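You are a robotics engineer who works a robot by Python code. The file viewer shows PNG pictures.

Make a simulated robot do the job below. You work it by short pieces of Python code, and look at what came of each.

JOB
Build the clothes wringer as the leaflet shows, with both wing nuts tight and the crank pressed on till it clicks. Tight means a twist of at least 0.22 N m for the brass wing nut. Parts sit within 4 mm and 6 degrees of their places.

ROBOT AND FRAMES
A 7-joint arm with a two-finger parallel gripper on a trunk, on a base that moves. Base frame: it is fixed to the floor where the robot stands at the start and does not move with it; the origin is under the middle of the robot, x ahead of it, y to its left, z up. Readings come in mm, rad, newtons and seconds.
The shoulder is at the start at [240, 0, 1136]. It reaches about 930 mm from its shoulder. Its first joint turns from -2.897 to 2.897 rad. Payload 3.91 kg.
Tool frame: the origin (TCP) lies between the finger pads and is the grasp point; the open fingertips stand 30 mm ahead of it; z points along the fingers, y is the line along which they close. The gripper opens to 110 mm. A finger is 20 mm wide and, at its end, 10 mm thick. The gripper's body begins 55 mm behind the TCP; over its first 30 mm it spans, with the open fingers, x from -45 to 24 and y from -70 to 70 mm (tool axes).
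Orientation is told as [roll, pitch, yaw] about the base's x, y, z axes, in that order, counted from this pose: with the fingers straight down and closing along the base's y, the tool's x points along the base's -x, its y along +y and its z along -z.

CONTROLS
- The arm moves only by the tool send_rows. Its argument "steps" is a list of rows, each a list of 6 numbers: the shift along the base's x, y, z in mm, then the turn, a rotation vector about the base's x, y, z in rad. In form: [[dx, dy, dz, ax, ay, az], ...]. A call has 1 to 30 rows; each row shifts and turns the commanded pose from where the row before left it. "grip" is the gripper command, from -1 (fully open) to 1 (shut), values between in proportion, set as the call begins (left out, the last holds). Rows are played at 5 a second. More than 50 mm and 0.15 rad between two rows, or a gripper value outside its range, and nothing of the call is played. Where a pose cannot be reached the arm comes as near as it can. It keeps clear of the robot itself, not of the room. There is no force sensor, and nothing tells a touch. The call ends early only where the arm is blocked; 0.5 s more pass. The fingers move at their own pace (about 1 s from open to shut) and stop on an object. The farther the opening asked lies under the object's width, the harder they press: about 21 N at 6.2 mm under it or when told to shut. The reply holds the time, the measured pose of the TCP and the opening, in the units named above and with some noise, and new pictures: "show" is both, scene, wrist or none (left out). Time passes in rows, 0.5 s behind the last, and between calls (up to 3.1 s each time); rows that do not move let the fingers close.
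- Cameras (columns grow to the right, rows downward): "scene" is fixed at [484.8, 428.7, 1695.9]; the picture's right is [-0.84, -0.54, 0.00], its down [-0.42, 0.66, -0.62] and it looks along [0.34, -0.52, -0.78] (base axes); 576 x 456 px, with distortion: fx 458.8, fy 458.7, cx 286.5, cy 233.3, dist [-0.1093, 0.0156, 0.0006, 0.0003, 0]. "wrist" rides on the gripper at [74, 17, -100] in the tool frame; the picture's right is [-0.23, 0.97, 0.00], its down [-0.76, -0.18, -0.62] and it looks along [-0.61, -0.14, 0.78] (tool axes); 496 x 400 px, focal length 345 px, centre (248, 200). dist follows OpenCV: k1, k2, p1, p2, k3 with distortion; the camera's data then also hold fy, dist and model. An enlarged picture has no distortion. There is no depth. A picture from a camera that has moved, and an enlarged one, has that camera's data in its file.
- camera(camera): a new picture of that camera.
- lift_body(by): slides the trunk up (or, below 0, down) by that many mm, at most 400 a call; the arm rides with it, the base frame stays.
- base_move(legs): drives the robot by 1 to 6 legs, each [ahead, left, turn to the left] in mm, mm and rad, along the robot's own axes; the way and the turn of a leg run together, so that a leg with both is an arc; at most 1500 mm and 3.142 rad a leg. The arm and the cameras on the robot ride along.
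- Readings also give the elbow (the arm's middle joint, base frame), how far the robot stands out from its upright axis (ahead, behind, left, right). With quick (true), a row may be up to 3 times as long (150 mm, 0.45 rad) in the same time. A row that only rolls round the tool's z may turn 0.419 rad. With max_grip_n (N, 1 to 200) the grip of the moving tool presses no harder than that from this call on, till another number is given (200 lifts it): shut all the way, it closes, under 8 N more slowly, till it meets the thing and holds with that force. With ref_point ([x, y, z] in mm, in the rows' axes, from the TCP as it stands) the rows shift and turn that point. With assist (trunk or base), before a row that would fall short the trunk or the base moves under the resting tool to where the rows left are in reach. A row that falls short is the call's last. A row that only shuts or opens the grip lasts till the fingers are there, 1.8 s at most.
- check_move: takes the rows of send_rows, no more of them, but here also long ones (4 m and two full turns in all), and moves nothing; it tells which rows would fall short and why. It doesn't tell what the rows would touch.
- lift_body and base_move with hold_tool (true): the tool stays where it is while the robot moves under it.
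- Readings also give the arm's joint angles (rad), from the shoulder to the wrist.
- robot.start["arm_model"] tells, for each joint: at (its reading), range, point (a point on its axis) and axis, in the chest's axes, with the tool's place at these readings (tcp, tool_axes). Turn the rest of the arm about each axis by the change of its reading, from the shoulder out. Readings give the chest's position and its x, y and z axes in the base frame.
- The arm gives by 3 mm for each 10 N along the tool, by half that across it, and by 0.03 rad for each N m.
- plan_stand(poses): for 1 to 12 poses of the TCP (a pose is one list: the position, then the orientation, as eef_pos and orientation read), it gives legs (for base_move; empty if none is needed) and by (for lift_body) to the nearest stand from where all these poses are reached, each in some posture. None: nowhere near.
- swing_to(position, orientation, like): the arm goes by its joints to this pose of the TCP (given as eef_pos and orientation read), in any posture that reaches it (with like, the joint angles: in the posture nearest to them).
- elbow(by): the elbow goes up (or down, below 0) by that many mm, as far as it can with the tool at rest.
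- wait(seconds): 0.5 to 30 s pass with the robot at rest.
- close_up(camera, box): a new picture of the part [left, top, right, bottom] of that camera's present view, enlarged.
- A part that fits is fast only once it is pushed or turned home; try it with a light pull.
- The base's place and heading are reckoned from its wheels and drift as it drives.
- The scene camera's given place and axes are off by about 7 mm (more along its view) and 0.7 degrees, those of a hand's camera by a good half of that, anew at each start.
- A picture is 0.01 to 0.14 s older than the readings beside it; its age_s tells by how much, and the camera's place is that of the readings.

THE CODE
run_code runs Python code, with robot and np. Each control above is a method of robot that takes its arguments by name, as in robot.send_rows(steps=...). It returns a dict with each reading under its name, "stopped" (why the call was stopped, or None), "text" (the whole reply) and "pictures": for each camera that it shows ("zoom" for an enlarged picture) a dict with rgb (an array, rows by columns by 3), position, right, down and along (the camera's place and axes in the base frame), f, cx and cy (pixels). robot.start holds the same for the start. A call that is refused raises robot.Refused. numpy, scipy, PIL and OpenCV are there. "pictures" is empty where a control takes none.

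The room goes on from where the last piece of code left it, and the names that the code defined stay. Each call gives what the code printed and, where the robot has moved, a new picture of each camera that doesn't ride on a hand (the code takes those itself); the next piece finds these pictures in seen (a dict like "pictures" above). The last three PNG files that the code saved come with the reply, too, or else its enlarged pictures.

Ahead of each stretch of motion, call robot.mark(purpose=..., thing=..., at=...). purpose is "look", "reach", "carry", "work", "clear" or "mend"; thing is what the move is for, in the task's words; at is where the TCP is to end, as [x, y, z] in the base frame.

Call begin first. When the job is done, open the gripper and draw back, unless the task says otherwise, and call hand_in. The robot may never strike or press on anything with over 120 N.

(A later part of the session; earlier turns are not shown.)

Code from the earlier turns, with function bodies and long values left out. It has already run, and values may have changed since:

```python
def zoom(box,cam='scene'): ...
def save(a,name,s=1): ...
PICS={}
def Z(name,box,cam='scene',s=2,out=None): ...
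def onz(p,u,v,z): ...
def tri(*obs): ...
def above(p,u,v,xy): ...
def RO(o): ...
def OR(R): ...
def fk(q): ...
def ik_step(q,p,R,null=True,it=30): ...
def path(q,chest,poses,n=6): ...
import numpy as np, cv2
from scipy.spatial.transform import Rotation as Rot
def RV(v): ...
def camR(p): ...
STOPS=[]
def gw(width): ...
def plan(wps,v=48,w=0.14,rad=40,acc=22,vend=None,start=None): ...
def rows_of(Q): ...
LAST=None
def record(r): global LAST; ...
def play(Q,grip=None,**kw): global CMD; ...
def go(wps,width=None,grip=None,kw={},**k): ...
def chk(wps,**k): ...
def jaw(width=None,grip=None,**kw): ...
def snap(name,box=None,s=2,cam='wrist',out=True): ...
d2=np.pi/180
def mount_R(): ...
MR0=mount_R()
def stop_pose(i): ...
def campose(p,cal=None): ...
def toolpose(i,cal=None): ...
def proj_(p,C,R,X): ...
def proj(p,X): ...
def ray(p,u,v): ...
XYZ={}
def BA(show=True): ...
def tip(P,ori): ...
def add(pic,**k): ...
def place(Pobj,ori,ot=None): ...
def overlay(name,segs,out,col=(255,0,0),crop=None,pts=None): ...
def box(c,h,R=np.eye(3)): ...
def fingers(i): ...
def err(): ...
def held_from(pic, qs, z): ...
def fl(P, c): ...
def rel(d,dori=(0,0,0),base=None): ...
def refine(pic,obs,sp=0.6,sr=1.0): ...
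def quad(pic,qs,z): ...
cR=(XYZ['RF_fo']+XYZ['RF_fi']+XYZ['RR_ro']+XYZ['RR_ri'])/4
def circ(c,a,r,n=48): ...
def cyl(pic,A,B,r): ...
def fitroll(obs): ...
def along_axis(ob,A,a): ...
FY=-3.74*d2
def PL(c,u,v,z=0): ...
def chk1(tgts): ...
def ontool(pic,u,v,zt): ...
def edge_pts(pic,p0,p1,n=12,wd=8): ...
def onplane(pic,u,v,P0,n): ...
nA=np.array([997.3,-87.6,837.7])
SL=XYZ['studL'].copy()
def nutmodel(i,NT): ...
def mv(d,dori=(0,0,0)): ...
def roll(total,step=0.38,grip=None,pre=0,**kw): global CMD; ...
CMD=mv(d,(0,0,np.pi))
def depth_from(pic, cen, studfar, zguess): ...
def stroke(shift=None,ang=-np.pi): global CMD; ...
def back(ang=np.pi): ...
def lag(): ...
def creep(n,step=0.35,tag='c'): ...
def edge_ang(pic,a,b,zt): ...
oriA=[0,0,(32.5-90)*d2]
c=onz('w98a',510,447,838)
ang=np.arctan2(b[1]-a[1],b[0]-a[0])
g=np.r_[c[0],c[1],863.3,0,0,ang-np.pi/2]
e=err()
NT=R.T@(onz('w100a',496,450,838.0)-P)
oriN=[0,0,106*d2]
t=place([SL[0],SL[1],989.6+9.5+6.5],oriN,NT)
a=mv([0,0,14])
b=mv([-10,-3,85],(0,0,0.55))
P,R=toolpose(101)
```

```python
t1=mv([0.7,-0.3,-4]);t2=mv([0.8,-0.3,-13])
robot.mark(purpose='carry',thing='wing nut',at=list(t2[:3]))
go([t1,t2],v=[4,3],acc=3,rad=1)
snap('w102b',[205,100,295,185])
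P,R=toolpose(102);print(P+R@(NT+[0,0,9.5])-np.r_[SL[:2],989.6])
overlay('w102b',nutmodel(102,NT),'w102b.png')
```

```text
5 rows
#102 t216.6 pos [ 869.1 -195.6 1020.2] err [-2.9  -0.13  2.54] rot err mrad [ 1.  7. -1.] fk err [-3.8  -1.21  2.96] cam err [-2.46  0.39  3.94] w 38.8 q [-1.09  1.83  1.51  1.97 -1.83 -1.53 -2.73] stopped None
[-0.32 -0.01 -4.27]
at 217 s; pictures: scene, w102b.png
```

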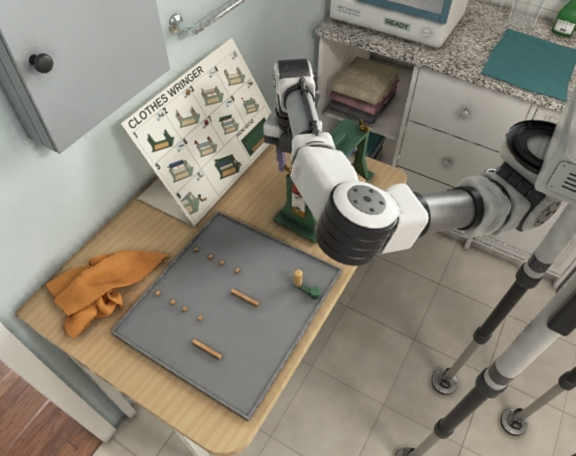

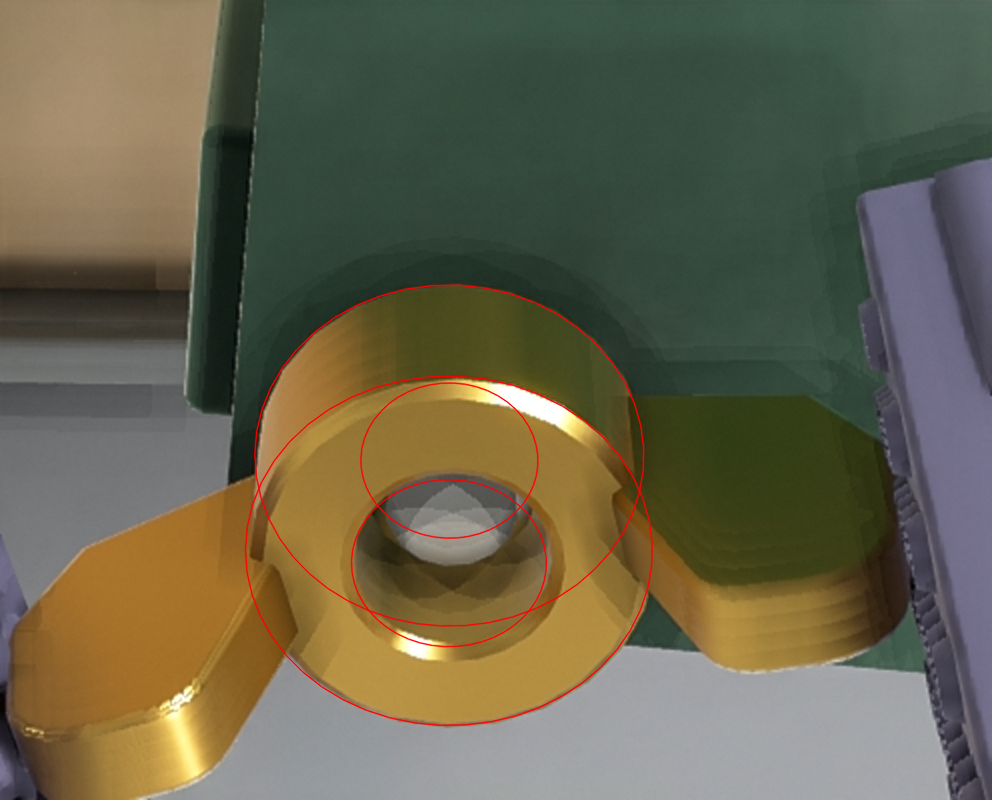

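```python
print(depth_from('w102b',(452,566),(452,565),995))
ref=RO(CMD[3:])@np.array([NT[0],-0.15,0]);tot=-5.6
robot.mark(purpose='work',thing='wing nut',at=list(CMD[:3]))
try:
    r=roll(tot,step=0.33,ref_point=[float(x) for x in ref])
    CMD[:3]+=ref-Rot.from_euler('z',tot).as_matrix()@ref
except robot.Refused as ex:
    print('refused',ex)
    n=39;th=np.linspace(0,tot,n+1)
    Q=np.array([np.r_[CMD[:3]+ref-Rot.from_euler('z',a).as_matrix()@ref+[0,0,0.8*-a/tot],CMD[3:5],CMD[5]+a] for a in th])
    play(Q)
snap('w103b',[205,100,295,185])
```

```text
(array([ 868.38, -194.3 ,  995.  ]), np.float64(5.0862927124990165))
#103 t220.7 pos [ 870.4 -195.9 1019.3] err [-1.6  -0.43  1.64] rot err mrad [-0.  1.  2.] fk err [-2.98  0.78  0.58] cam err [-2.51  0.32  2.34] w 38.8 q [-1.06  1.56  1.36  1.98 -1.64 -1.77  2.82] stopped None
at 221 s; pictures: scene, w103b.png
```

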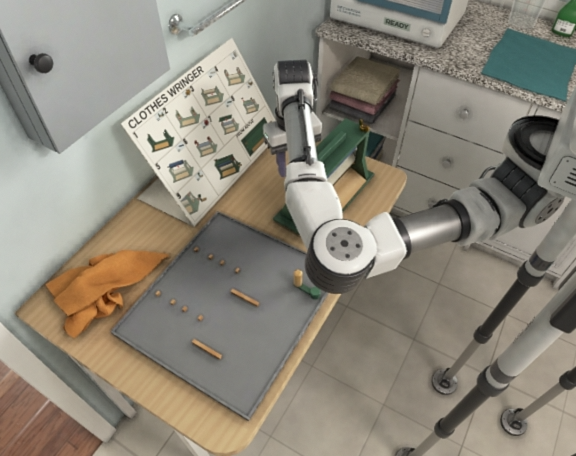

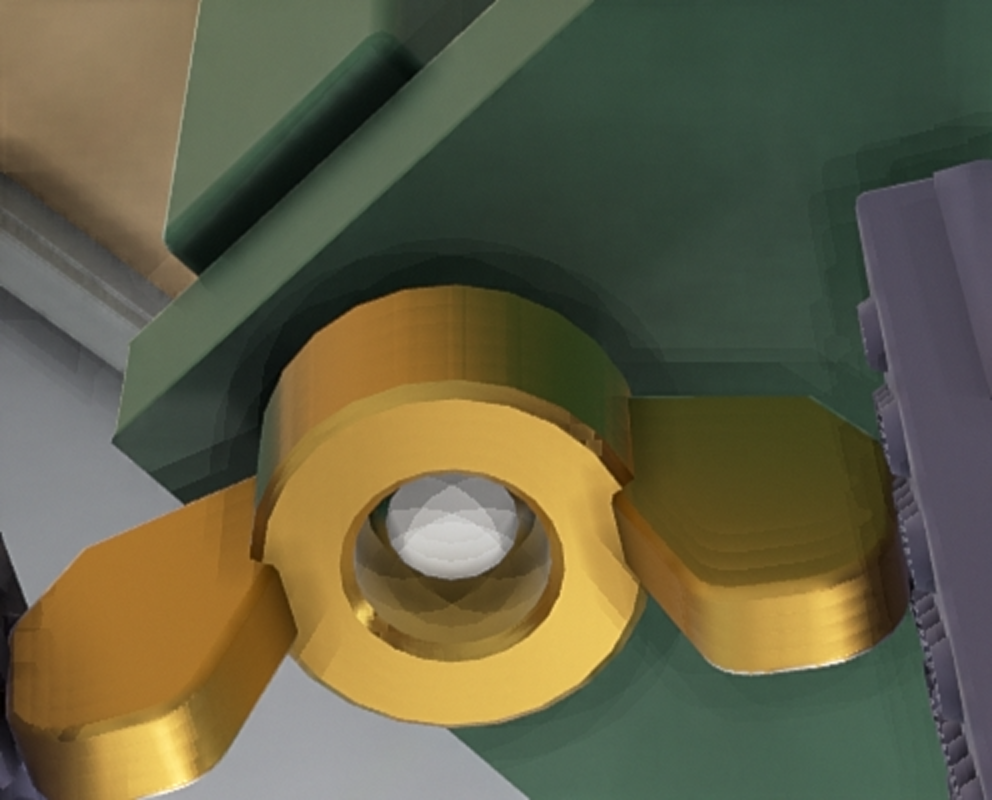

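```python
print(depth_from('w103b',(452,566),(452,579),994))
robot.mark(purpose='work',thing='wing nut',at=[SL[0],SL[1],1013])
jaw(50)
P,R=toolpose(len(STOPS)-1)
d=np.array([SL[0]-0.2-P[0],SL[1]-P[1],1013.3-P[2]]);print(d)
rows=[[*(d*f).tolist(),0,0,a] for f,a in ((0.4,0.10),(0.6,0.14))]
n=8;rem=np.pi-0.24;wts=np.ones(n);wts[-1]=0.6;wts*=rem/wts.sum()
rows+=[[0,0,0,0,0,float(a)] for a in wts]
r=robot.send_rows(steps=rows);CMD=mv(d,(0,0,np.pi));record(r)
snap('w105b',[195,100,305,200])
P,R=toolpose(len(STOPS)-1);print(P-SL)
```

```text
(array([ 868.84, -194.76,  994.  ]), np.float64(3.8932546981934593))
#104 t221.2 pos [ 870.6 -196.6 1017.2] err [-2.23 -1.6  -0.46] rot err mrad [0. 2. 2.] fk err [-2.55 -1.16  0.76] cam err [-1.94 -0.95  0.94] w 49.9 q [-1.06  1.56  1.36  1.98 -1.64 -1.77  2.82] stopped None
[-1.94  2.11 -4.59]
#105 t223.8 pos [ 870.  -193.5 1013.7] err [-0.89 -0.61  0.63] rot err mrad [ 1.  1. -1.] fk err [-1.54 -0.79  0.94] cam err [-0.78 -0.85  2.23] w 49.9 q [-1.1   1.77  1.51  1.98 -1.77 -1.55 -0.28] stopped None
[ 1.1   0.64 24.8 ]
at 224 s; pictures: scene, w105b.png
```

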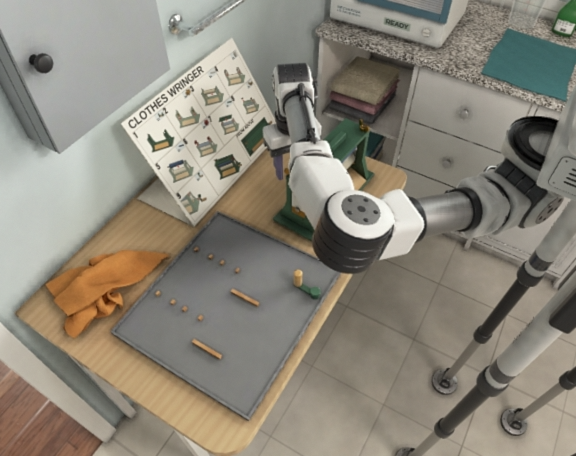

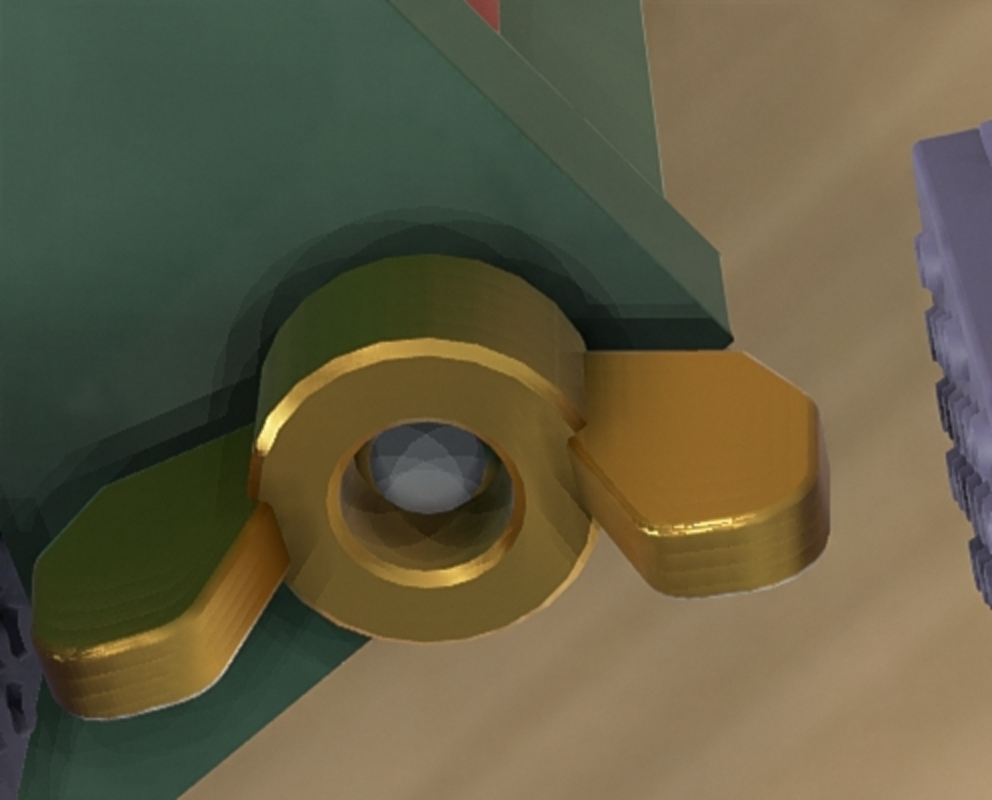

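```python
for k in range(6):
    if k: back()
    stroke([-0.8,-0.6,0] if k==0 else None)
    print('   lag',round(lag(),1))
    snap('m%d'%k,[195,100,305,200],out=k in(3,5))
    if lag()>6: break
```

```text
gripped 38.8 224.5
#106 t226.7 pos [ 868.1 -194.6 1012.7] err [-1.99 -1.11 -0.37] rot err mrad [ 0. -5. -2.] fk err [-1.32 -0.81  0.63] cam err [-1.6  -0.87  1.23] w 38.8 q [-1.08  1.6   1.4   1.99 -1.66 -1.71  2.83] stopped None
   lag -2.3
#107 t229.8 pos [ 868.3 -193.7 1013.4] err [-1.79 -0.21  0.33] rot err mrad [ 2. -4.  2.] fk err [-1.44 -0.73  1.55] cam err [-2.88 -1.15  0.53] w 50.0 q [-1.1   1.77  1.51  1.99 -1.77 -1.55 -0.29] stopped None
   gripped 39.1 230.8
#108 t233.0 pos [ 868.4 -195.3 1012.8] err [-1.69 -1.81 -0.27] rot err mrad [-2. -3. -3.] fk err [-1.33 -1.29 -0.3 ] cam err [-2.2  -0.57  1.13] w 39.1 q [-1.08  1.61  1.41  1.99 -1.67 -1.71  2.83] stopped None
   lag -4.7
#109 t236.1 pos [ 867.8 -195.5 1013.4] err [-2.29 -2.01  0.33] rot err mrad [ 3. -1. -1.] fk err [-2.48 -0.97  0.37] cam err [-1.88 -2.65  1.13] w 49.9 q [-1.1   1.77  1.5   1.99 -1.78 -1.55 -0.29] stopped None
   gripped 39.0 237.2
#110 t239.4 pos [ 867.5 -194.3 1012.8] err [-2.59 -0.81 -0.27] rot err mrad [-3. -0. -5.] fk err [-1.71 -0.24  0.59] cam err [-1.5  -1.07  0.23] w 39.0 q [-1.08  1.59  1.4   1.99 -1.66 -1.72  2.83] stopped None
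   lag -5.9
#111 t242.4 pos [ 867.4 -194.5 1013.8] err [-2.69 -1.01  0.73] rot err mrad [ 4. -0.  0.] fk err [-0.08 -0.66  1.31] cam err [-1.78 -2.05  1.33] w 50.0 q [-1.1   1.76  1.51  1.99 -1.77 -1.55 -0.29] stopped None
   gripped 39.1 243.6
#112 t245.8 pos [ 868.5 -194.1 1012.3] err [-1.59 -0.61 -0.77] rot err mrad [-1. -4. -4.] fk err [-1.43 -1.53 -0.74] cam err [-2.5  -0.87  1.73] w 39.1 q [-1.08  1.58  1.4   1.99 -1.65 -1.72  2.83] stopped None
   lag -5.5
#113 t249.1 pos [ 868.4 -193.6 1013.3] err [-1.69 -0.11  0.23] rot err mrad [ 5. -2.  1.] fk err [-2.77 -1.14  0.22] cam err [-2.08 -1.45  1.63] w 49.9 q [-1.1   1.75  1.5   1.99 -1.76 -1.56 -0.29] stopped None
   gripped 38.9 250.1
#114 t252.3 pos [ 868.7 -195.4 1012.2] err [-1.39 -1.91 -0.87] rot err mrad [-1. -3. -3.] fk err [ 0.42 -0.78 -0.6 ] cam err [-2.1  -1.57  1.53] w 38.9 q [-1.08  1.61  1.4   1.99 -1.68 -1.71  2.83] stopped None
   lag -3.9
#115 t255.3 pos [ 866.5 -193.1 1013.3] err [-3.59  0.39  0.23] rot err mrad [2. 1. 1.] fk err [-1.23 -0.73 -0.29] cam err [-2.58 -1.25  2.03] w 49.9 q [-1.1   1.78  1.5   1.99 -1.79 -1.55 -0.29] stopped None
   gripped 38.8 256.5
#116 t258.7 pos [ 869.8 -193.8 1012.4] err [-0.29 -0.31 -0.67] rot err mrad [-0. -4. -6.] fk err [-1.53 -0.71 -0.47] cam err [-1.8  -0.27  1.03] w 38.8 q [-1.08  1.59  1.39  1.99 -1.66 -1.72  2.83] stopped None
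   lag -5.9
at 259 s; pictures: scene, m3.png, m5.png
```

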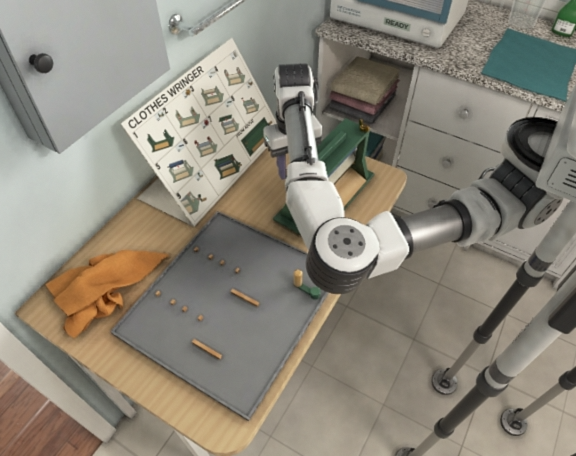

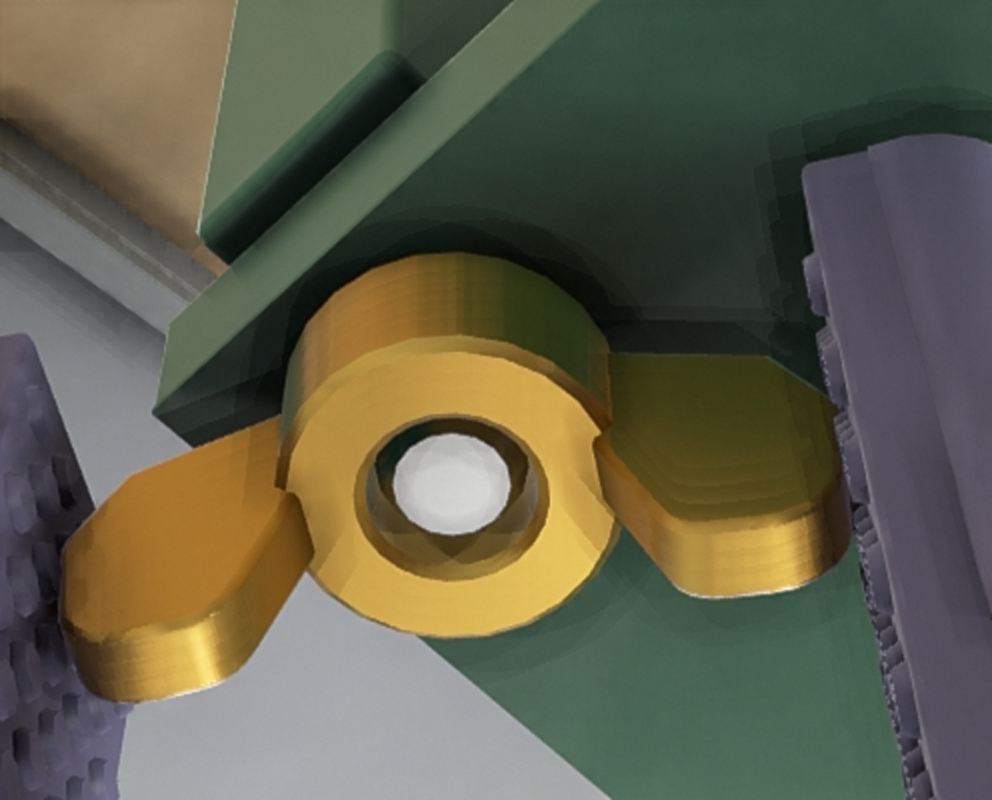

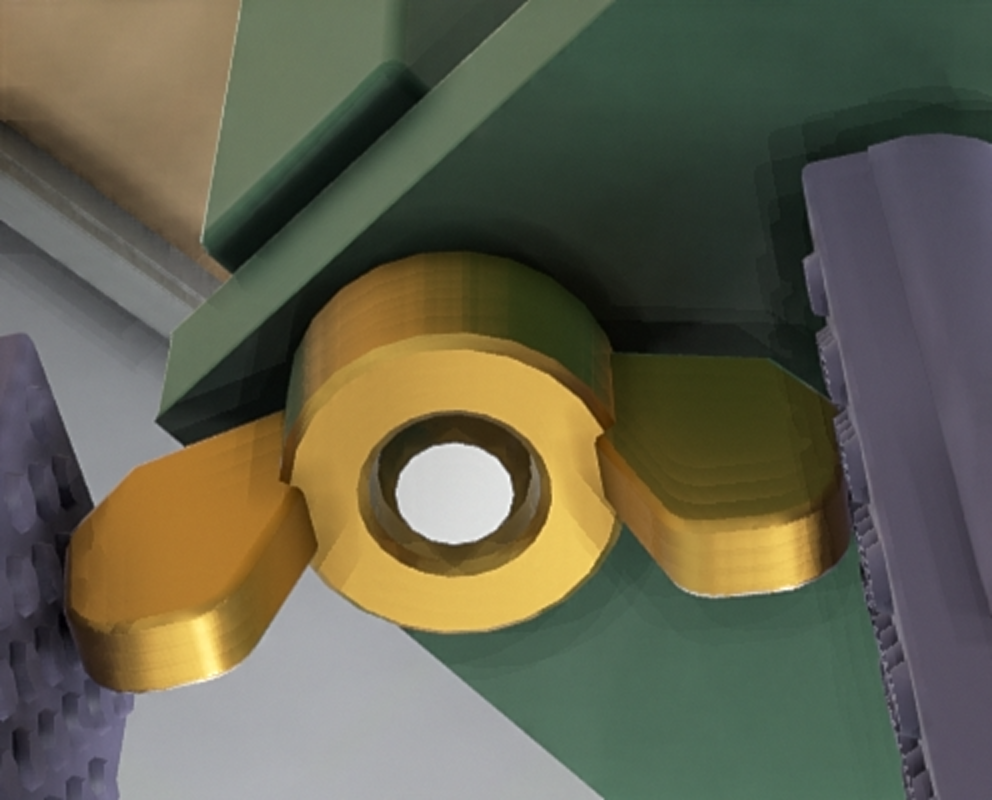

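```python
import inspect
robot.mark(purpose="work",thing="left wing nut",at=[868.8,-194.2,1012.5])
back(); jaw(grip=1); print(LAST['width'],lag()); creep(5)
```

```text
#117 t261.8 pos [ 868.6 -194.1 1013.2] err [-1.49 -0.61  0.13] rot err mrad [3. 0. 0.] fk err [-2.27 -0.94 -0.28] cam err [-1.88 -1.95  1.13] w 50.0 q [-1.1   1.78  1.5   1.99 -1.78 -1.55 -0.29] stopped None
#118 t262.9 pos [ 869.  -193.4 1013.2] err [-1.09  0.09  0.13] rot err mrad [ 5. -3.  2.] fk err [-1.87 -0.6  -0.34] cam err [-2.68 -1.85  0.83] w 38.9 q [-1.1   1.78  1.5   1.99 -1.78 -1.55 -0.29] stopped None
38.9 2.6853504186832238
#119 t263.7 pos [ 869.2 -193.2 1013.1] err [-0.89  0.29  0.03] rot err mrad [ 5. -4. -3.] fk err [-1.95 -0.94 -0.6 ] cam err [-1.26  0.27  0.93] w 38.9 q [-1.1   1.75  1.49  1.99 -1.76 -1.57  0.06] stopped None
   lag -2.7 mrad width 38.9
#120 t264.4 pos [ 868.3 -194.2 1014.7] err [-1.79 -0.71  1.63] rot err mrad [ 5. -4.  1.] fk err [-1.68 -0.8   0.24] cam err [-1.41 -1.99  1.33] w 38.9 q [-1.09  1.72  1.47  1.99 -1.75 -1.6   0.4 ] stopped None
   lag 1.2 mrad width 38.9
#121 t265.1 pos [ 867.9 -194.3 1012.3] err [-2.19 -0.81 -0.77] rot err mrad [ 4. -1.  9.] fk err [-1.67  0.45  1.06] cam err [-2.1  -0.94  0.23] w 38.8 q [-1.09  1.71  1.46  1.99 -1.74 -1.62  0.74] stopped None
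   lag 9.5 mrad width 38.8
at 265 s; pictures: scene, a.png
```

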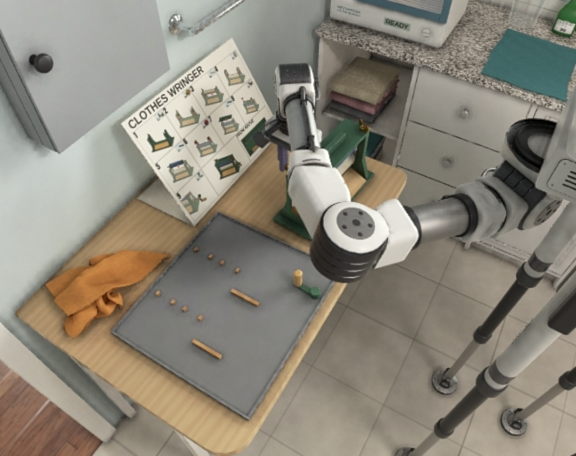

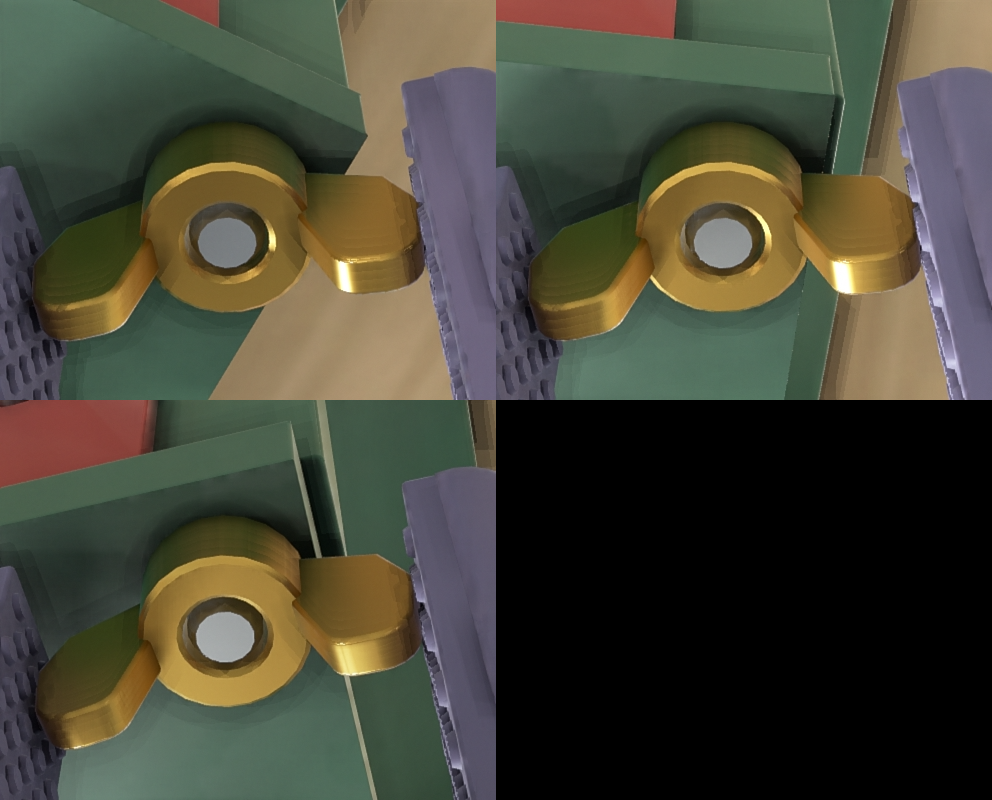

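```python
roll(-0.13); print(lag()); p1=snap('t1',[195,100,305,200],out=False)
L1=[]
for k in range(1): L1.append(lag())
save(np.hstack([PICS['c121']['rgb'],p1['rgb']]),'a.png')
print(LAST['orientation'],LAST['joint angles'])
```

```text
#122 t265.7 pos [ 867.9 -194.3 1012.4] err [-2.19 -0.81 -0.67] rot err mrad [ 1. -2.  1.] fk err [-1.9  -0.11  0.86] cam err [-1.16 -1.3   2.13] w 38.7 q [-1.09  1.7   1.45  1.99 -1.73 -1.63  0.88] stopped None
0.13277692679276262
[0.002, 0.001, -1.787] [-1.091, 1.695, 1.449, 1.988, -1.73, -1.63, 0.878]
at 266 s; pictures: scene, a.png
```

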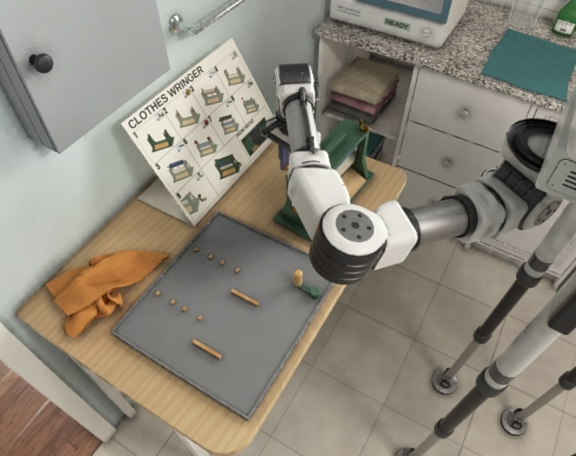

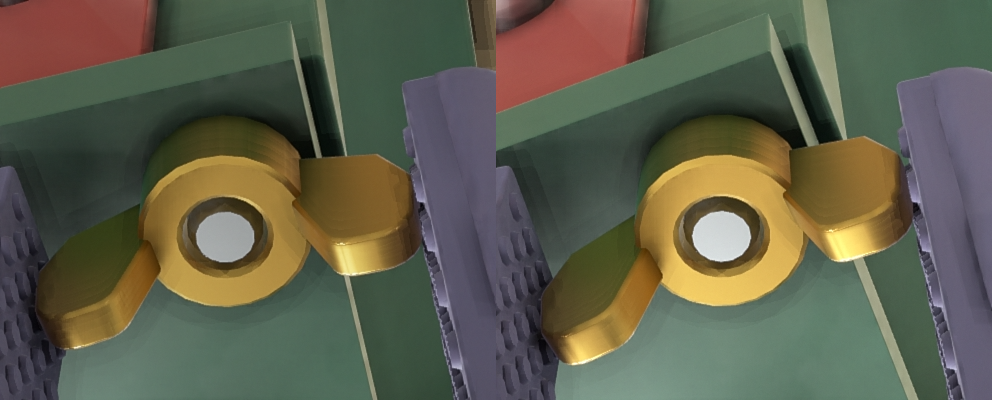

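```python
print(STOPS[-1].keys() if isinstance(STOPS[-1],dict) else type(STOPS[-1]))
ys=[]
for k in range(8):
    r=robot.camera(camera='wrist'); ys.append((r.get('orientation'),r.get('t'),r.get('joint angles')))
for y in ys: print(y)
print(CMD)
```

```text
dict_keys(['t', 'cmd', 'pos', 'ori', 'width', 'cpos', 'cR', 'fkp', 'fkR', 'q'])
(None, None, None)
(None, None, None)
(None, None, None)
(None, None, None)
(None, None, None)
(None, None, None)
(None, None, None)
(None, None, None)
[ 870.09 -193.49 1013.07    0.      0.     -1.79]
at 266 s; pictures: none, as the robot has not moved
```

```python
def lagi(i):
    s=STOPS[i];Rc=RO(s['cmd'][3:])
    f=lambda R:Rot.from_matrix(R@Rc.T).as_rotvec()[2]*1000
    return f(RO(s['ori'])),f(s['cR']@MR0.T),f(s['fkR'])
for i in range(84,len(STOPS)):
    s=STOPS[i];print(i,s['cmd'][:3].round(0),round(s['cmd'][5],2),s['width'],np.round(lagi(i),1))
v=[]
for k in range(10):
    p=robot.camera(camera='wrist')['pictures']['wrist'];v.append(Rot.from_matrix(camR(p)@MR0.T@RO(CMD[3:]).T).as_rotvec()[2]*1000)
print(np.round(v,1))
```

```text
84 [ 806. -420. 1013.] -4.19 38.9 [-7.5 -7.9 -8.3]
85 [ 806. -420. 1013.] -1.05 50.1 [ 0.   0.1 -0.2]
86 [ 806. -420. 1013.] -4.19 38.9 [ 0.5 -1.4  0.2]
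87 [ 806. -420. 1013.] -1.05 50.0 [3.1 3.6 2. ]
88 [ 806. -420. 1013.] -4.19 38.9 [-3.5 -4.  -5.1]
89 [ 806. -420. 1013.] -1.05 49.8 [0.1 2.3 2.6]
90 [ 806. -420. 1013.] -4.19 38.8 [-1.5 -2.3 -1.9]
91 [ 806. -420. 1013.] -1.05 49.8 [4.  2.6 2.5]
92 [ 806. -420. 1013.] -1.05 39.0 [4.  2.3 2.4]
93 [ 806. -420. 1013.] -1.4 39.0 [ 1.  -2.7 -2.7]
94 [ 806. -420. 1013.] -1.75 39.0 [-1.9 -2.9 -5. ]
95 [ 806. -420. 1013.] -2.1 39.3 [7.1 6.  7.4]
96 [ 806. -420. 1013.] -2.23 38.8 [7.  6.  5.4]
97 [ 806. -420. 1013.] -2.23 49.7 [-6.  -5.9 -4.2]
98 [1000.  -88.  890.] -1.0 46.8 [-0.4 -2.3 -2.4]
99 [1000.  -85.  863.] -1.01 46.8 [3.8 2.1 2.6]
100 [1000.  -85.  863.] -1.01 38.8 [3.8 2.1 2.6]
101 [ 871. -195. 1031.] 1.85 38.8 [-1.  -0.8 -0.3]
102 [ 872. -195. 1018.] 1.85 38.8 [-1.  -2.6 -0.7]
103 [ 872. -195. 1018.] -3.75 38.8 [1.8 3.6 4.7]
104 [ 873. -195. 1018.] -3.75 49.9 [1.8 2.3 2.5]
105 [ 871. -193. 1013.] -0.61 49.9 [-0.6  0.3  1.3]
106 [ 870. -193. 1013.] -3.75 38.8 [-2.2 -3.5  0.1]
107 [ 870. -193. 1013.] -0.61 50.0 [2.4 0.6 2. ]
108 [ 870. -193. 1013.] -3.75 39.1 [-3.2 -6.2 -4.9]
109 [ 870. -193. 1013.] -0.61 49.9 [-0.6  0.6 -0.3]
110 [ 870. -193. 1013.] -3.75 39.0 [-5.2 -7.  -5.2]
111 [ 870. -193. 1013.] -0.61 50.0 [0.4 1.3 2.8]
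112 [ 870. -193. 1013.] -3.75 39.1 [-4.2 -6.8 -5.5]
113 [ 870. -193. 1013.] -0.61 49.9 [1.4 2.5 1.6]
114 [ 870. -193. 1013.] -3.75 38.9 [-3.2 -5.  -3.2]
115 [ 870. -193. 1013.] -0.61 49.9 [ 1.4 -0.3  0.9]
116 [ 870. -193. 1013.] -3.75 38.8 [-6.2 -5.5 -6.2]
117 [ 870. -193. 1013.] -0.61 50.0 [0.4 1.  2.8]
118 [ 870. -193. 1013.] -0.61 38.9 [2.4 2.5 3.8]
119 [ 870. -193. 1013.] -0.96 38.9 [-2.6 -3.  -2.2]
120 [ 870. -193. 1013.] -1.31 38.9 [1.3 0.8 1.6]
121 [ 870. -193. 1013.] -1.66 38.8 [ 9.4  9.1 10.4]
122 [ 870. -193. 1013.] -1.79 38.7 [ 1.4 -0.9 -0.2]
[-0.9 -0.9 -0.9 -0.9 -0.9 -0.9 -0.9 -0.9 -0.9 -0.9]
at 266 s; pictures: none, as the robot has not moved
```

```python
pA=snap('u0',[150,40,370,220])
jaw(50); print(np.round(lagi(len(STOPS)-1),1))
pB=snap('u1',[150,40,370,220])
```

```text
#123 t266.4 pos [ 867.8 -194.3 1012.4] err [-2.29 -0.81 -0.67] rot err mrad [ 1. -2. -1.] fk err [-2.14  0.27  0.92] cam err [-1.16 -1.4   2.13] w 49.6 q [-1.09  1.7   1.45  1.99 -1.73 -1.63  0.88] stopped None
[-0.6 -2.3 -2.1]
at 266 s; pictures: scene, u0.png, u1.png
```

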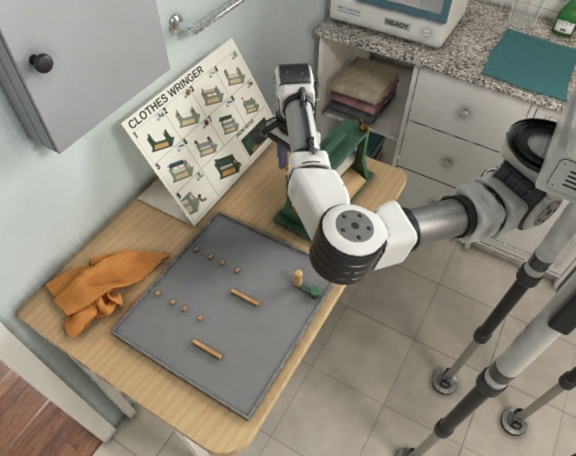

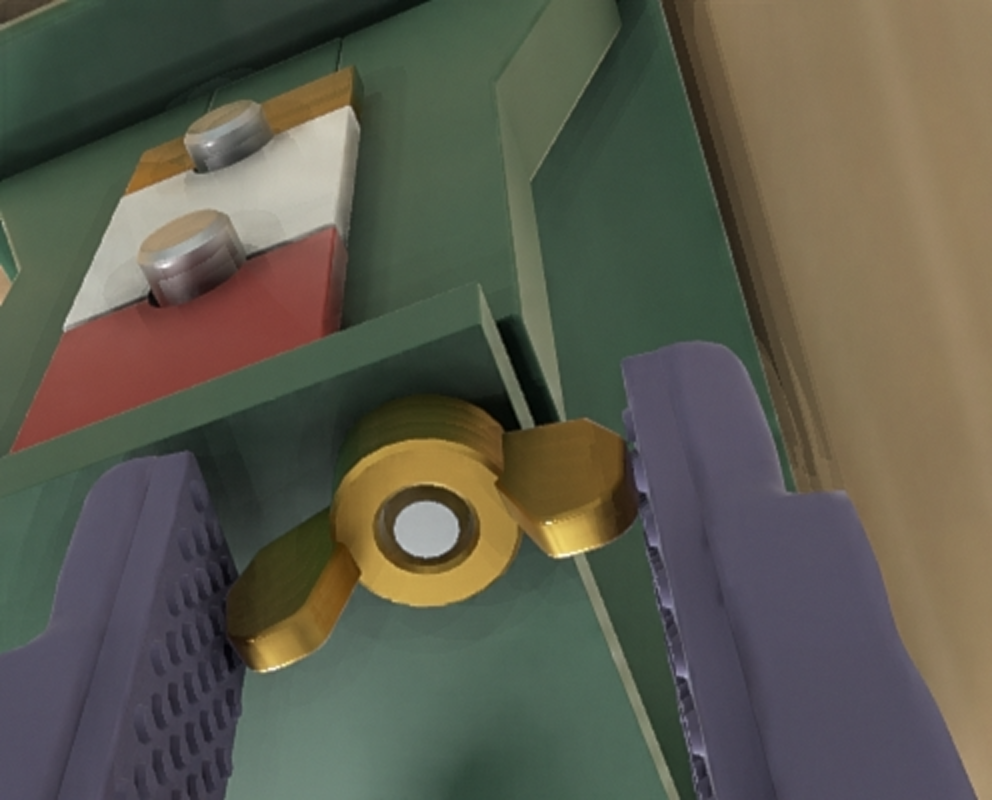

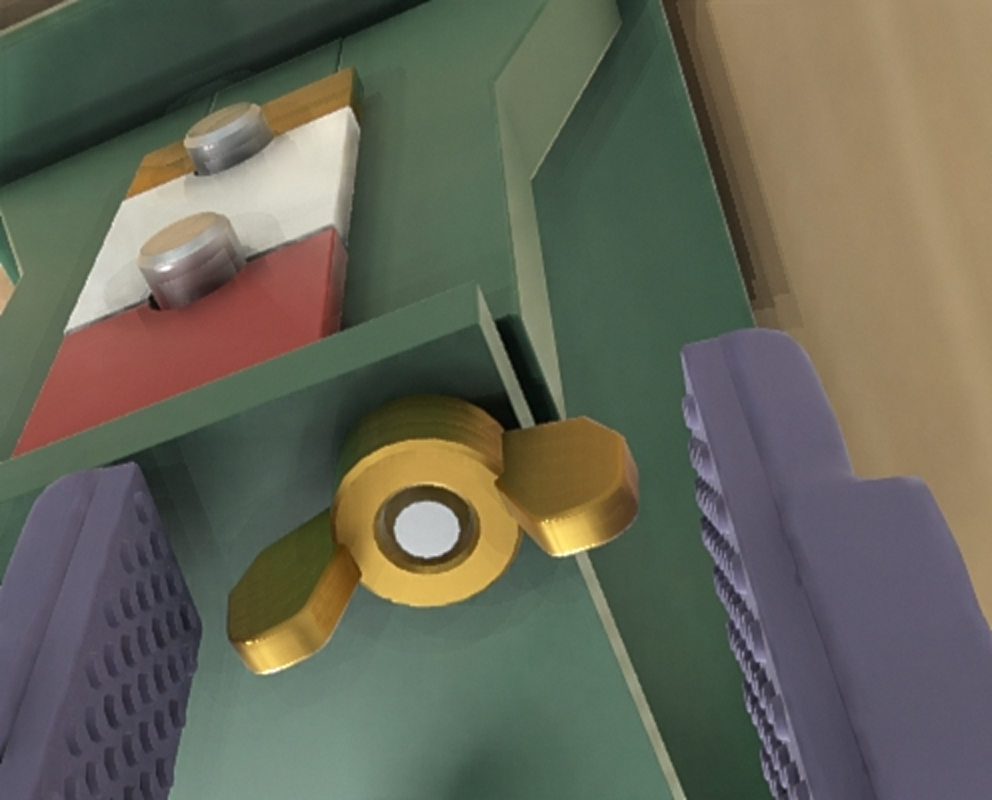

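```python
zt=1012.8-979.7
for nm in ('u0','u1'):
    print(nm,edge_ang(nm,(30,449),(460,291),zt+10), edge_ang(nm,(590,578),(668,778),zt))
# wing ends (top of wings) in the tool frame
for nm,pts in (('u1',[(270,655),(572,535)]),):
    T=[ontool(nm,*q,12.8) for q in pts];print(T,np.degrees(np.arctan2(*(T[1]-T[0])[[0,1]])))
print(ontool('u1',427,529,1012.8-989.6))
# rotation of the whole picture between u0 and u1 (background only)
a=cv2.cvtColor(PICS['u0']['rgb'],cv2.COLOR_RGB2GRAY);b=cv2.cvtColor(PICS['u1']['rgb'],cv2.COLOR_RGB2GRAY)
for (x,y) in ((115,67),(95,130),(240,145),(265,90),(310,15),(172,115)):
    t=a[y-12:y+13,x-12:x+13].astype(np.float32)
    p,st,e=cv2.calcOpticalFlowPyrLK(a,b,np.float32([[x,y]]),None,winSize=(25,25));print((x,y),(p[0]-[x,y]).round(2))
```

```text
u0 (np.float64(1.4271157704079427), np.float64(0.05587511029611262)) (np.float64(2.999730576882577), np.float64(0.016258481978342513))
u1 (np.float64(1.4156713370644534), np.float64(0.045901599965373574)) (np.float64(2.990831068615599), np.float64(0.017765037041607132))
[array([ -2.59, -15.  ,  12.8 ]), array([ 3.55, 13.21, 12.8 ])] 12.27920379482195
[ 0.68  0.03 23.2 ]
(115, 67) [1.14 0.7 ]
(95, 130) [1.06 1.29]
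(240, 145) [-0.74 -1.21]
(265, 90) [ 0.54 -0.8 ]
(310, 15) [ 1.08 -2.75]
(172, 115) [0.4  0.85]
at 266 s; pictures: none, as the robot has not moved
```

```python
for j in robot.start['arm_model']['joints'] if isinstance(robot.start['arm_model'],dict) and 'joints' in robot.start['arm_model'] else [robot.start['arm_model']]: print(j)
snap('sB',[280,258,330,308],cam='scene')
snap('sL',[150,120,290,235],cam='scene')
print([k for k in PICS])
```

```text
{'at': [-1.95826, 1.91532, 0.95766, 2.17817, -2.22163, -1.82544, -0.41626], 'range': [[-2.86234, 2.86234], [-1.15192, 2.16421], [-2.56563, 2.56563], [0.03491, 2.56563], [-2.86234, 2.86234], [-2.00713, 2.00713], [-3.00197, 3.00197]], 'point': [[100.0, 0.0, 100.0], [100.0, 0.0, 0.0], [61.6, 94.1, 36.5], [1.3, 318.3, 140.7], [109.7, 301.0, 190.4], [326.3, 205.2, 252.1], [326.3, 205.3, 182.1]], 'axis': [[0.0, 0.0, -1.0], [0.9259, 0.3778, 0.0], [-0.3556, 0.8714, 0.3378], [0.4283, 0.4732, -0.7698], [0.8851, -0.3913, 0.2519], [-0.4043, -0.9146, -0.0001], [0.0002, 0.0001, -1.0]], 'slides': [False, False, False, False, False, False, False], 'tcp': [326.4, 205.3, 47.1], 'tool_axes': [[-1.0, -0.0001, -0.0002], [-0.0001, 1.0, 0.0001], [0.0002, 0.0001, -1.0]]}
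['s_fr1', 's_fr2', 'w0', 'sA', 'sB', 'sC', 'sD', 'sE', 'S0', 'W0', 'w1', 'w1a', 'w1b', 'sG', 'w2', 'sG2', 'w2a', 'w2b', 'w2c', 'w3', 's3', 'w3a', 'w4a', 'w5', 'w5a', 's5', 'w5b', 'w5c', 'w5d', 's5b', 'w6a', 'w7a', 'w8a', 's8', 'w9a', 's9', 'w10a', 'w11a', 's11', 's12', 'w12a', 's13', 'w14', 'w14a', 's14', 'w15a', 'w17a', 'w17', 'w18a', 'w19a', 'w21a', 'sW', 'sBl', 'w22', 's22', 'w22a', 's25', 's26', 'w26', 'w29a', 's29', 'w31a', 'w32a', 'w32b', 'w33a', 'w35a', 'w36a', 's36', 'w38a', 'w39a', 'w39b', 'w40a', 'w42a', 'w43', 's43', 's46', 's47', 'sR', 'w50a', 's50', 'w52a', 'w53a', 'w53b', 'w54a', 'w55a', 'w56a', 's56', 'w58a', 'w59a', 'w59b', 'w60a', 'w61a', 'sP', 'w62', 's62', 'w64', 's64', 'w65', 's65', 's66', 'w66', 's66L', 's66R', 's67', 'w67', 's69', 'sNB', 'sNA', 'w70a', 's70', 'w72a', 'w73a', 'w74a', 'w74b', 'w75b', 'w75a', 'w76b', 'w76a', 'w77b', 'w77a', 'w79b', 'w79a', 'n0', 'n1', 'n2', 'n3', 's86', 'n3b', 'n4', 'n5', 's90', 'n6', 'c93', 'c94', 'c95', 'n7', 'r0', 'r0z', 'r1', 'r1z', 'w98a', 's98', 'w100a', 'w101b', 'w101a', 'w102b', 'w103b', 'w105b', 'm0', 'm1', 'm2', 'm3', 'm4', 'm5', 'c119', 'c120', 'c121', 't1', 'u0', 'u1', 'sL']
at 266 s; pictures: sB.png, sL.png
```

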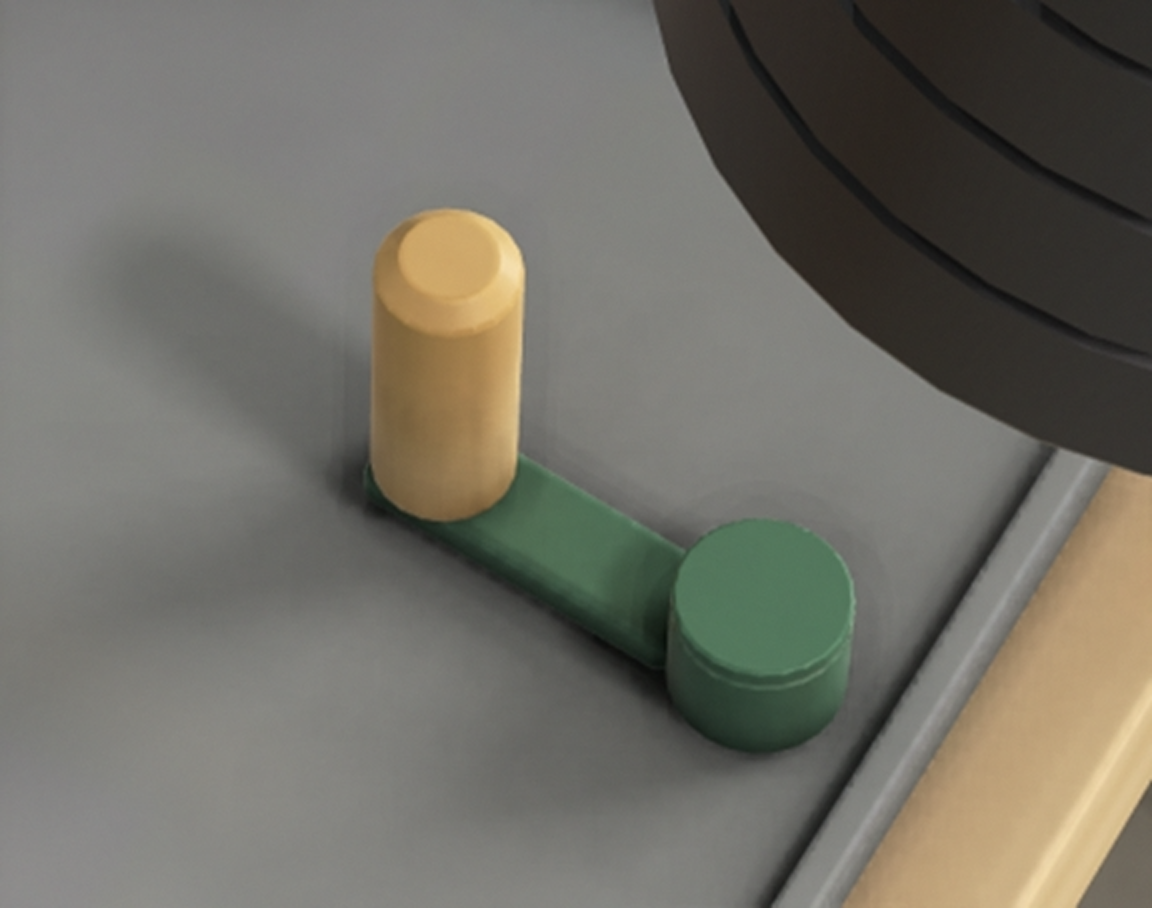

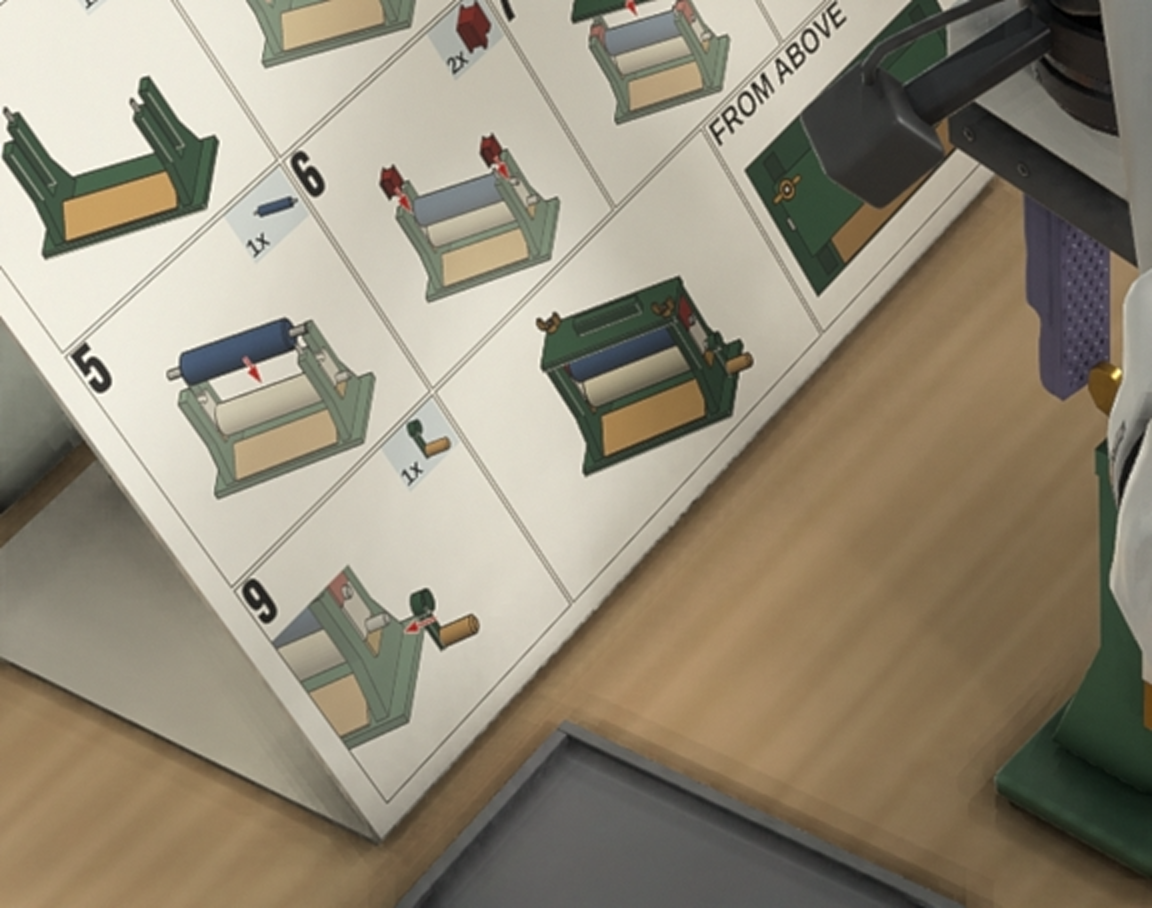

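```python
hub=XYZ['hub'];hd=XYZ['handle'];yawC=np.arctan2(hd[1]-hub[1],hd[0]-hub[0]);print(hub,hd,yawC,FY)
def crank_poses(t,dtip=10):
    o1=np.array([0,-t,yawC]);z0=830.8+dtip*np.cos(t)+10*np.sin(t)
    G=np.array([hub[0],hub[1],z0]);P1=G-(30-dtip)*RO(o1)[:,2]
    mouth=np.array([hub[0],hub[1],828.7]);ot=RO(o1).T@(mouth-P1)
    o2=np.array([0,np.pi/2-t,FY-np.pi/2])
    return np.r_[P1,o1],o2,ot
for t in (0.3,0.4,0.5,0.6,0.7):
    p1,o2,ot=crank_poses(t);print('t',t,p1,RO(o2)[:,2],ot)
    a=CMD+[0,0,45,0,0,0];b=p1+[0,0,80,0,0,0]
    chk1([a,b,p1])
    pre=place(PL(cR,0,-60,892),o2,ot);fin=place(PL(cR,0,-20,892),o2,ot);print(pre,fin)
    chk1([a,np.r_[800,-400,1100,0,0,-1.0],pre+[0,-20,120,0,0,0],pre,fin])
```

```text
[710.39 -33.26 846.45] [756.01 -35.68 879.82] -0.05300134499793889 -0.06527531402458793
t 0.3 [704.49 -32.94 862.42   0.    -0.3   -0.05] [ 0.06  0.95 -0.3 ] [ 4.32  0.   33.96]
every row is in reach
[ 822.7  -516.04 1866.68    0.      1.27   -1.64] [ 825.3  -476.13 1866.68    0.      1.27   -1.64]
would fall short: row 3, 4, 5 (row 3: joint 2, 6 at its end (1 is at the shoulder); short by 744.0 mm and 1.152 rad; no clear posture reaches the last pose from here; with assist the robot looks for a place from which the rows are in reach)
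t 0.4 [702.62 -32.84 862.33   0.    -0.4   -0.05] [ 0.06  0.92 -0.39] [ 5.92  0.   34.  ]
every row is in reach
[ 822.7  -515.95 1868.56    0.      1.17   -1.64] [ 825.31 -476.04 1868.56    0.      1.17   -1.64]
would fall short: row 3, 4, 5 (row 3: joint 2, 6 at its end (1 is at the shoulder); short by 742.0 mm and 1.1 rad; no clear posture reaches the last pose from here; with assist the robot looks for a place from which the rows are in reach)
t 0.5 [700.82 -32.75 861.92   0.    -0.5   -0.05] [ 0.06  0.88 -0.48] [ 7.51 -0.   33.75]
would fall short: row 2, 3 (row 2: joint 4 at its end (1 is at the shoulder); short by 6.0 mm and 0.035 rad; another posture of the arm reaches the last pose; with assist the robot looks for a place from which the rows are in reach)
[ 822.73 -515.55 1870.36    0.      1.07   -1.64] [ 825.34 -475.63 1870.36    0.      1.07   -1.64]
would fall short: row 3, 4, 5 (row 3: joint 2, 6 at its end (1 is at the shoulder); short by 739.0 mm and 1.012 rad; no clear posture reaches the last pose from here; with assist the robot looks for a place from which the rows are in reach)
t 0.6 [699.12 -32.66 861.21   0.    -0.6   -0.05] [ 0.05  0.82 -0.56] [ 9.03 -0.   33.21]
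would fall short: row 2, 3 (row 2: the arm would meet the robot's body; short by 41.0 mm and 0.279 rad; another posture of the arm reaches the last pose; with assist the robot looks for a place from which the rows are in reach)
[ 822.77 -514.84 1872.07    0.      0.97   -1.64] [ 825.38 -474.92 1872.07    0.      0.97   -1.64]
would fall short: row 3, 4, 5 (row 3: joint 2, 6 at its end (1 is at the shoulder); short by 737.0 mm and 0.942 rad; no clear posture reaches the last pose from here; with assist the robot looks for a place from which the rows are in reach)
t 0.7 [697.53 -32.57 860.19   0.    -0.7   -0.05] [ 0.05  0.76 -0.64] [10.43 -0.   32.38]
would fall short: row 2, 3 (row 2: the arm would meet the robot's body; short by 54.0 mm and 0.367 rad; the last pose is in reach with the trunk moved by -250.0 mm; with assist the robot looks for a place from which the rows are in reach)
[ 822.84 -513.82 1873.66    0.      0.87   -1.64] [ 825.45 -473.9  1873.66    0.      0.87   -1.64]
would fall short: row 3, 4, 5 (row 3: joint 2, 6 at its end (1 is at the shoulder); short by 733.0 mm and 0.855 rad; no clear posture reaches the last pose from here; with assist the robot looks for a place from which the rows are in reach)
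at 266 s; pictures: scene
```

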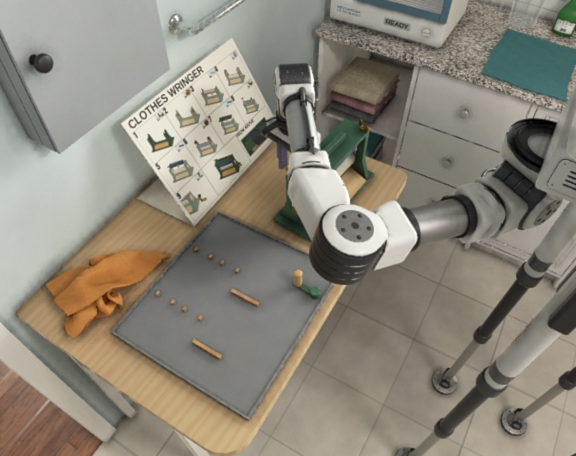

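```python
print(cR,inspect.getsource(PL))
ZS=892-cR[2]
for t in (0.3,0.4,0.45,0.5):
    p1,o2,ot=crank_poses(t);print('t',t)
    a=CMD+[0,0,45,0,0,0];b=p1+[0,0,80,0,0,0]
    pre=place(PL(cR,0,-60,ZS),o2,ot);fin=place(PL(cR,0,-20,ZS),o2,ot);print(pre,fin)
    chk1([a,b,p1,b,np.r_[760,-250,1080,0,0,-0.8],np.r_[800,-480,1080,0,0.5,-1.5],pre+[0,-20,100,0,0,0],pre,fin])
    print(robot.plan_stand(poses=[list(map(float,p)) for p in (p1,pre,fin)])['text'])
```

```text
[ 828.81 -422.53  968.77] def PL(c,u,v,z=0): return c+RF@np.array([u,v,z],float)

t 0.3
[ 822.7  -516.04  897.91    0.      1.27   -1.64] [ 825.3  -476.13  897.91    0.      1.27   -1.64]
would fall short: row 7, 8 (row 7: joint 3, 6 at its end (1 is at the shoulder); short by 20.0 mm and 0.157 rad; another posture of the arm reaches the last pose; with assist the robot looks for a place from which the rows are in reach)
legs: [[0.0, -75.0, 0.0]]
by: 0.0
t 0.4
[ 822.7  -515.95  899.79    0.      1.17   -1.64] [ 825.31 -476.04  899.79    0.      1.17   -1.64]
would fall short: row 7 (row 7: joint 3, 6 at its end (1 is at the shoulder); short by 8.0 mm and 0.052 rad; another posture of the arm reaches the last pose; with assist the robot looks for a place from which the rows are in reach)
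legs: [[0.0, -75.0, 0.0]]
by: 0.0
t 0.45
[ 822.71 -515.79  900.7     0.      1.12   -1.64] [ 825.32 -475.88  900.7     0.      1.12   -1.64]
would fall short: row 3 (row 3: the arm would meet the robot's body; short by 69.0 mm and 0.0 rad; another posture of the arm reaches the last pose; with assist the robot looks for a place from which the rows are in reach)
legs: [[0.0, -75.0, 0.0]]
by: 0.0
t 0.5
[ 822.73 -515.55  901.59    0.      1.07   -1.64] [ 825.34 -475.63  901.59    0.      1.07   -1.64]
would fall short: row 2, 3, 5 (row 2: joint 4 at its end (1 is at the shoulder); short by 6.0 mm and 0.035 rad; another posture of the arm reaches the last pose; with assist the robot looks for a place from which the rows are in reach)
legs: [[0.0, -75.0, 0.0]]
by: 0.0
at 266 s; pictures: scene
```

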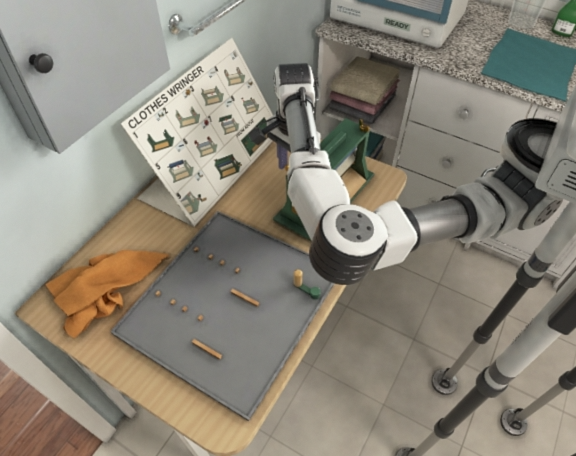

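```python
snap('sC2',[300,0,576,330],cam='scene',s=2)
p=PICS['sC2'];print(p['rgb'].shape)
```

```text
(454, 576, 3)
at 266 s; pictures: sC2.png
```

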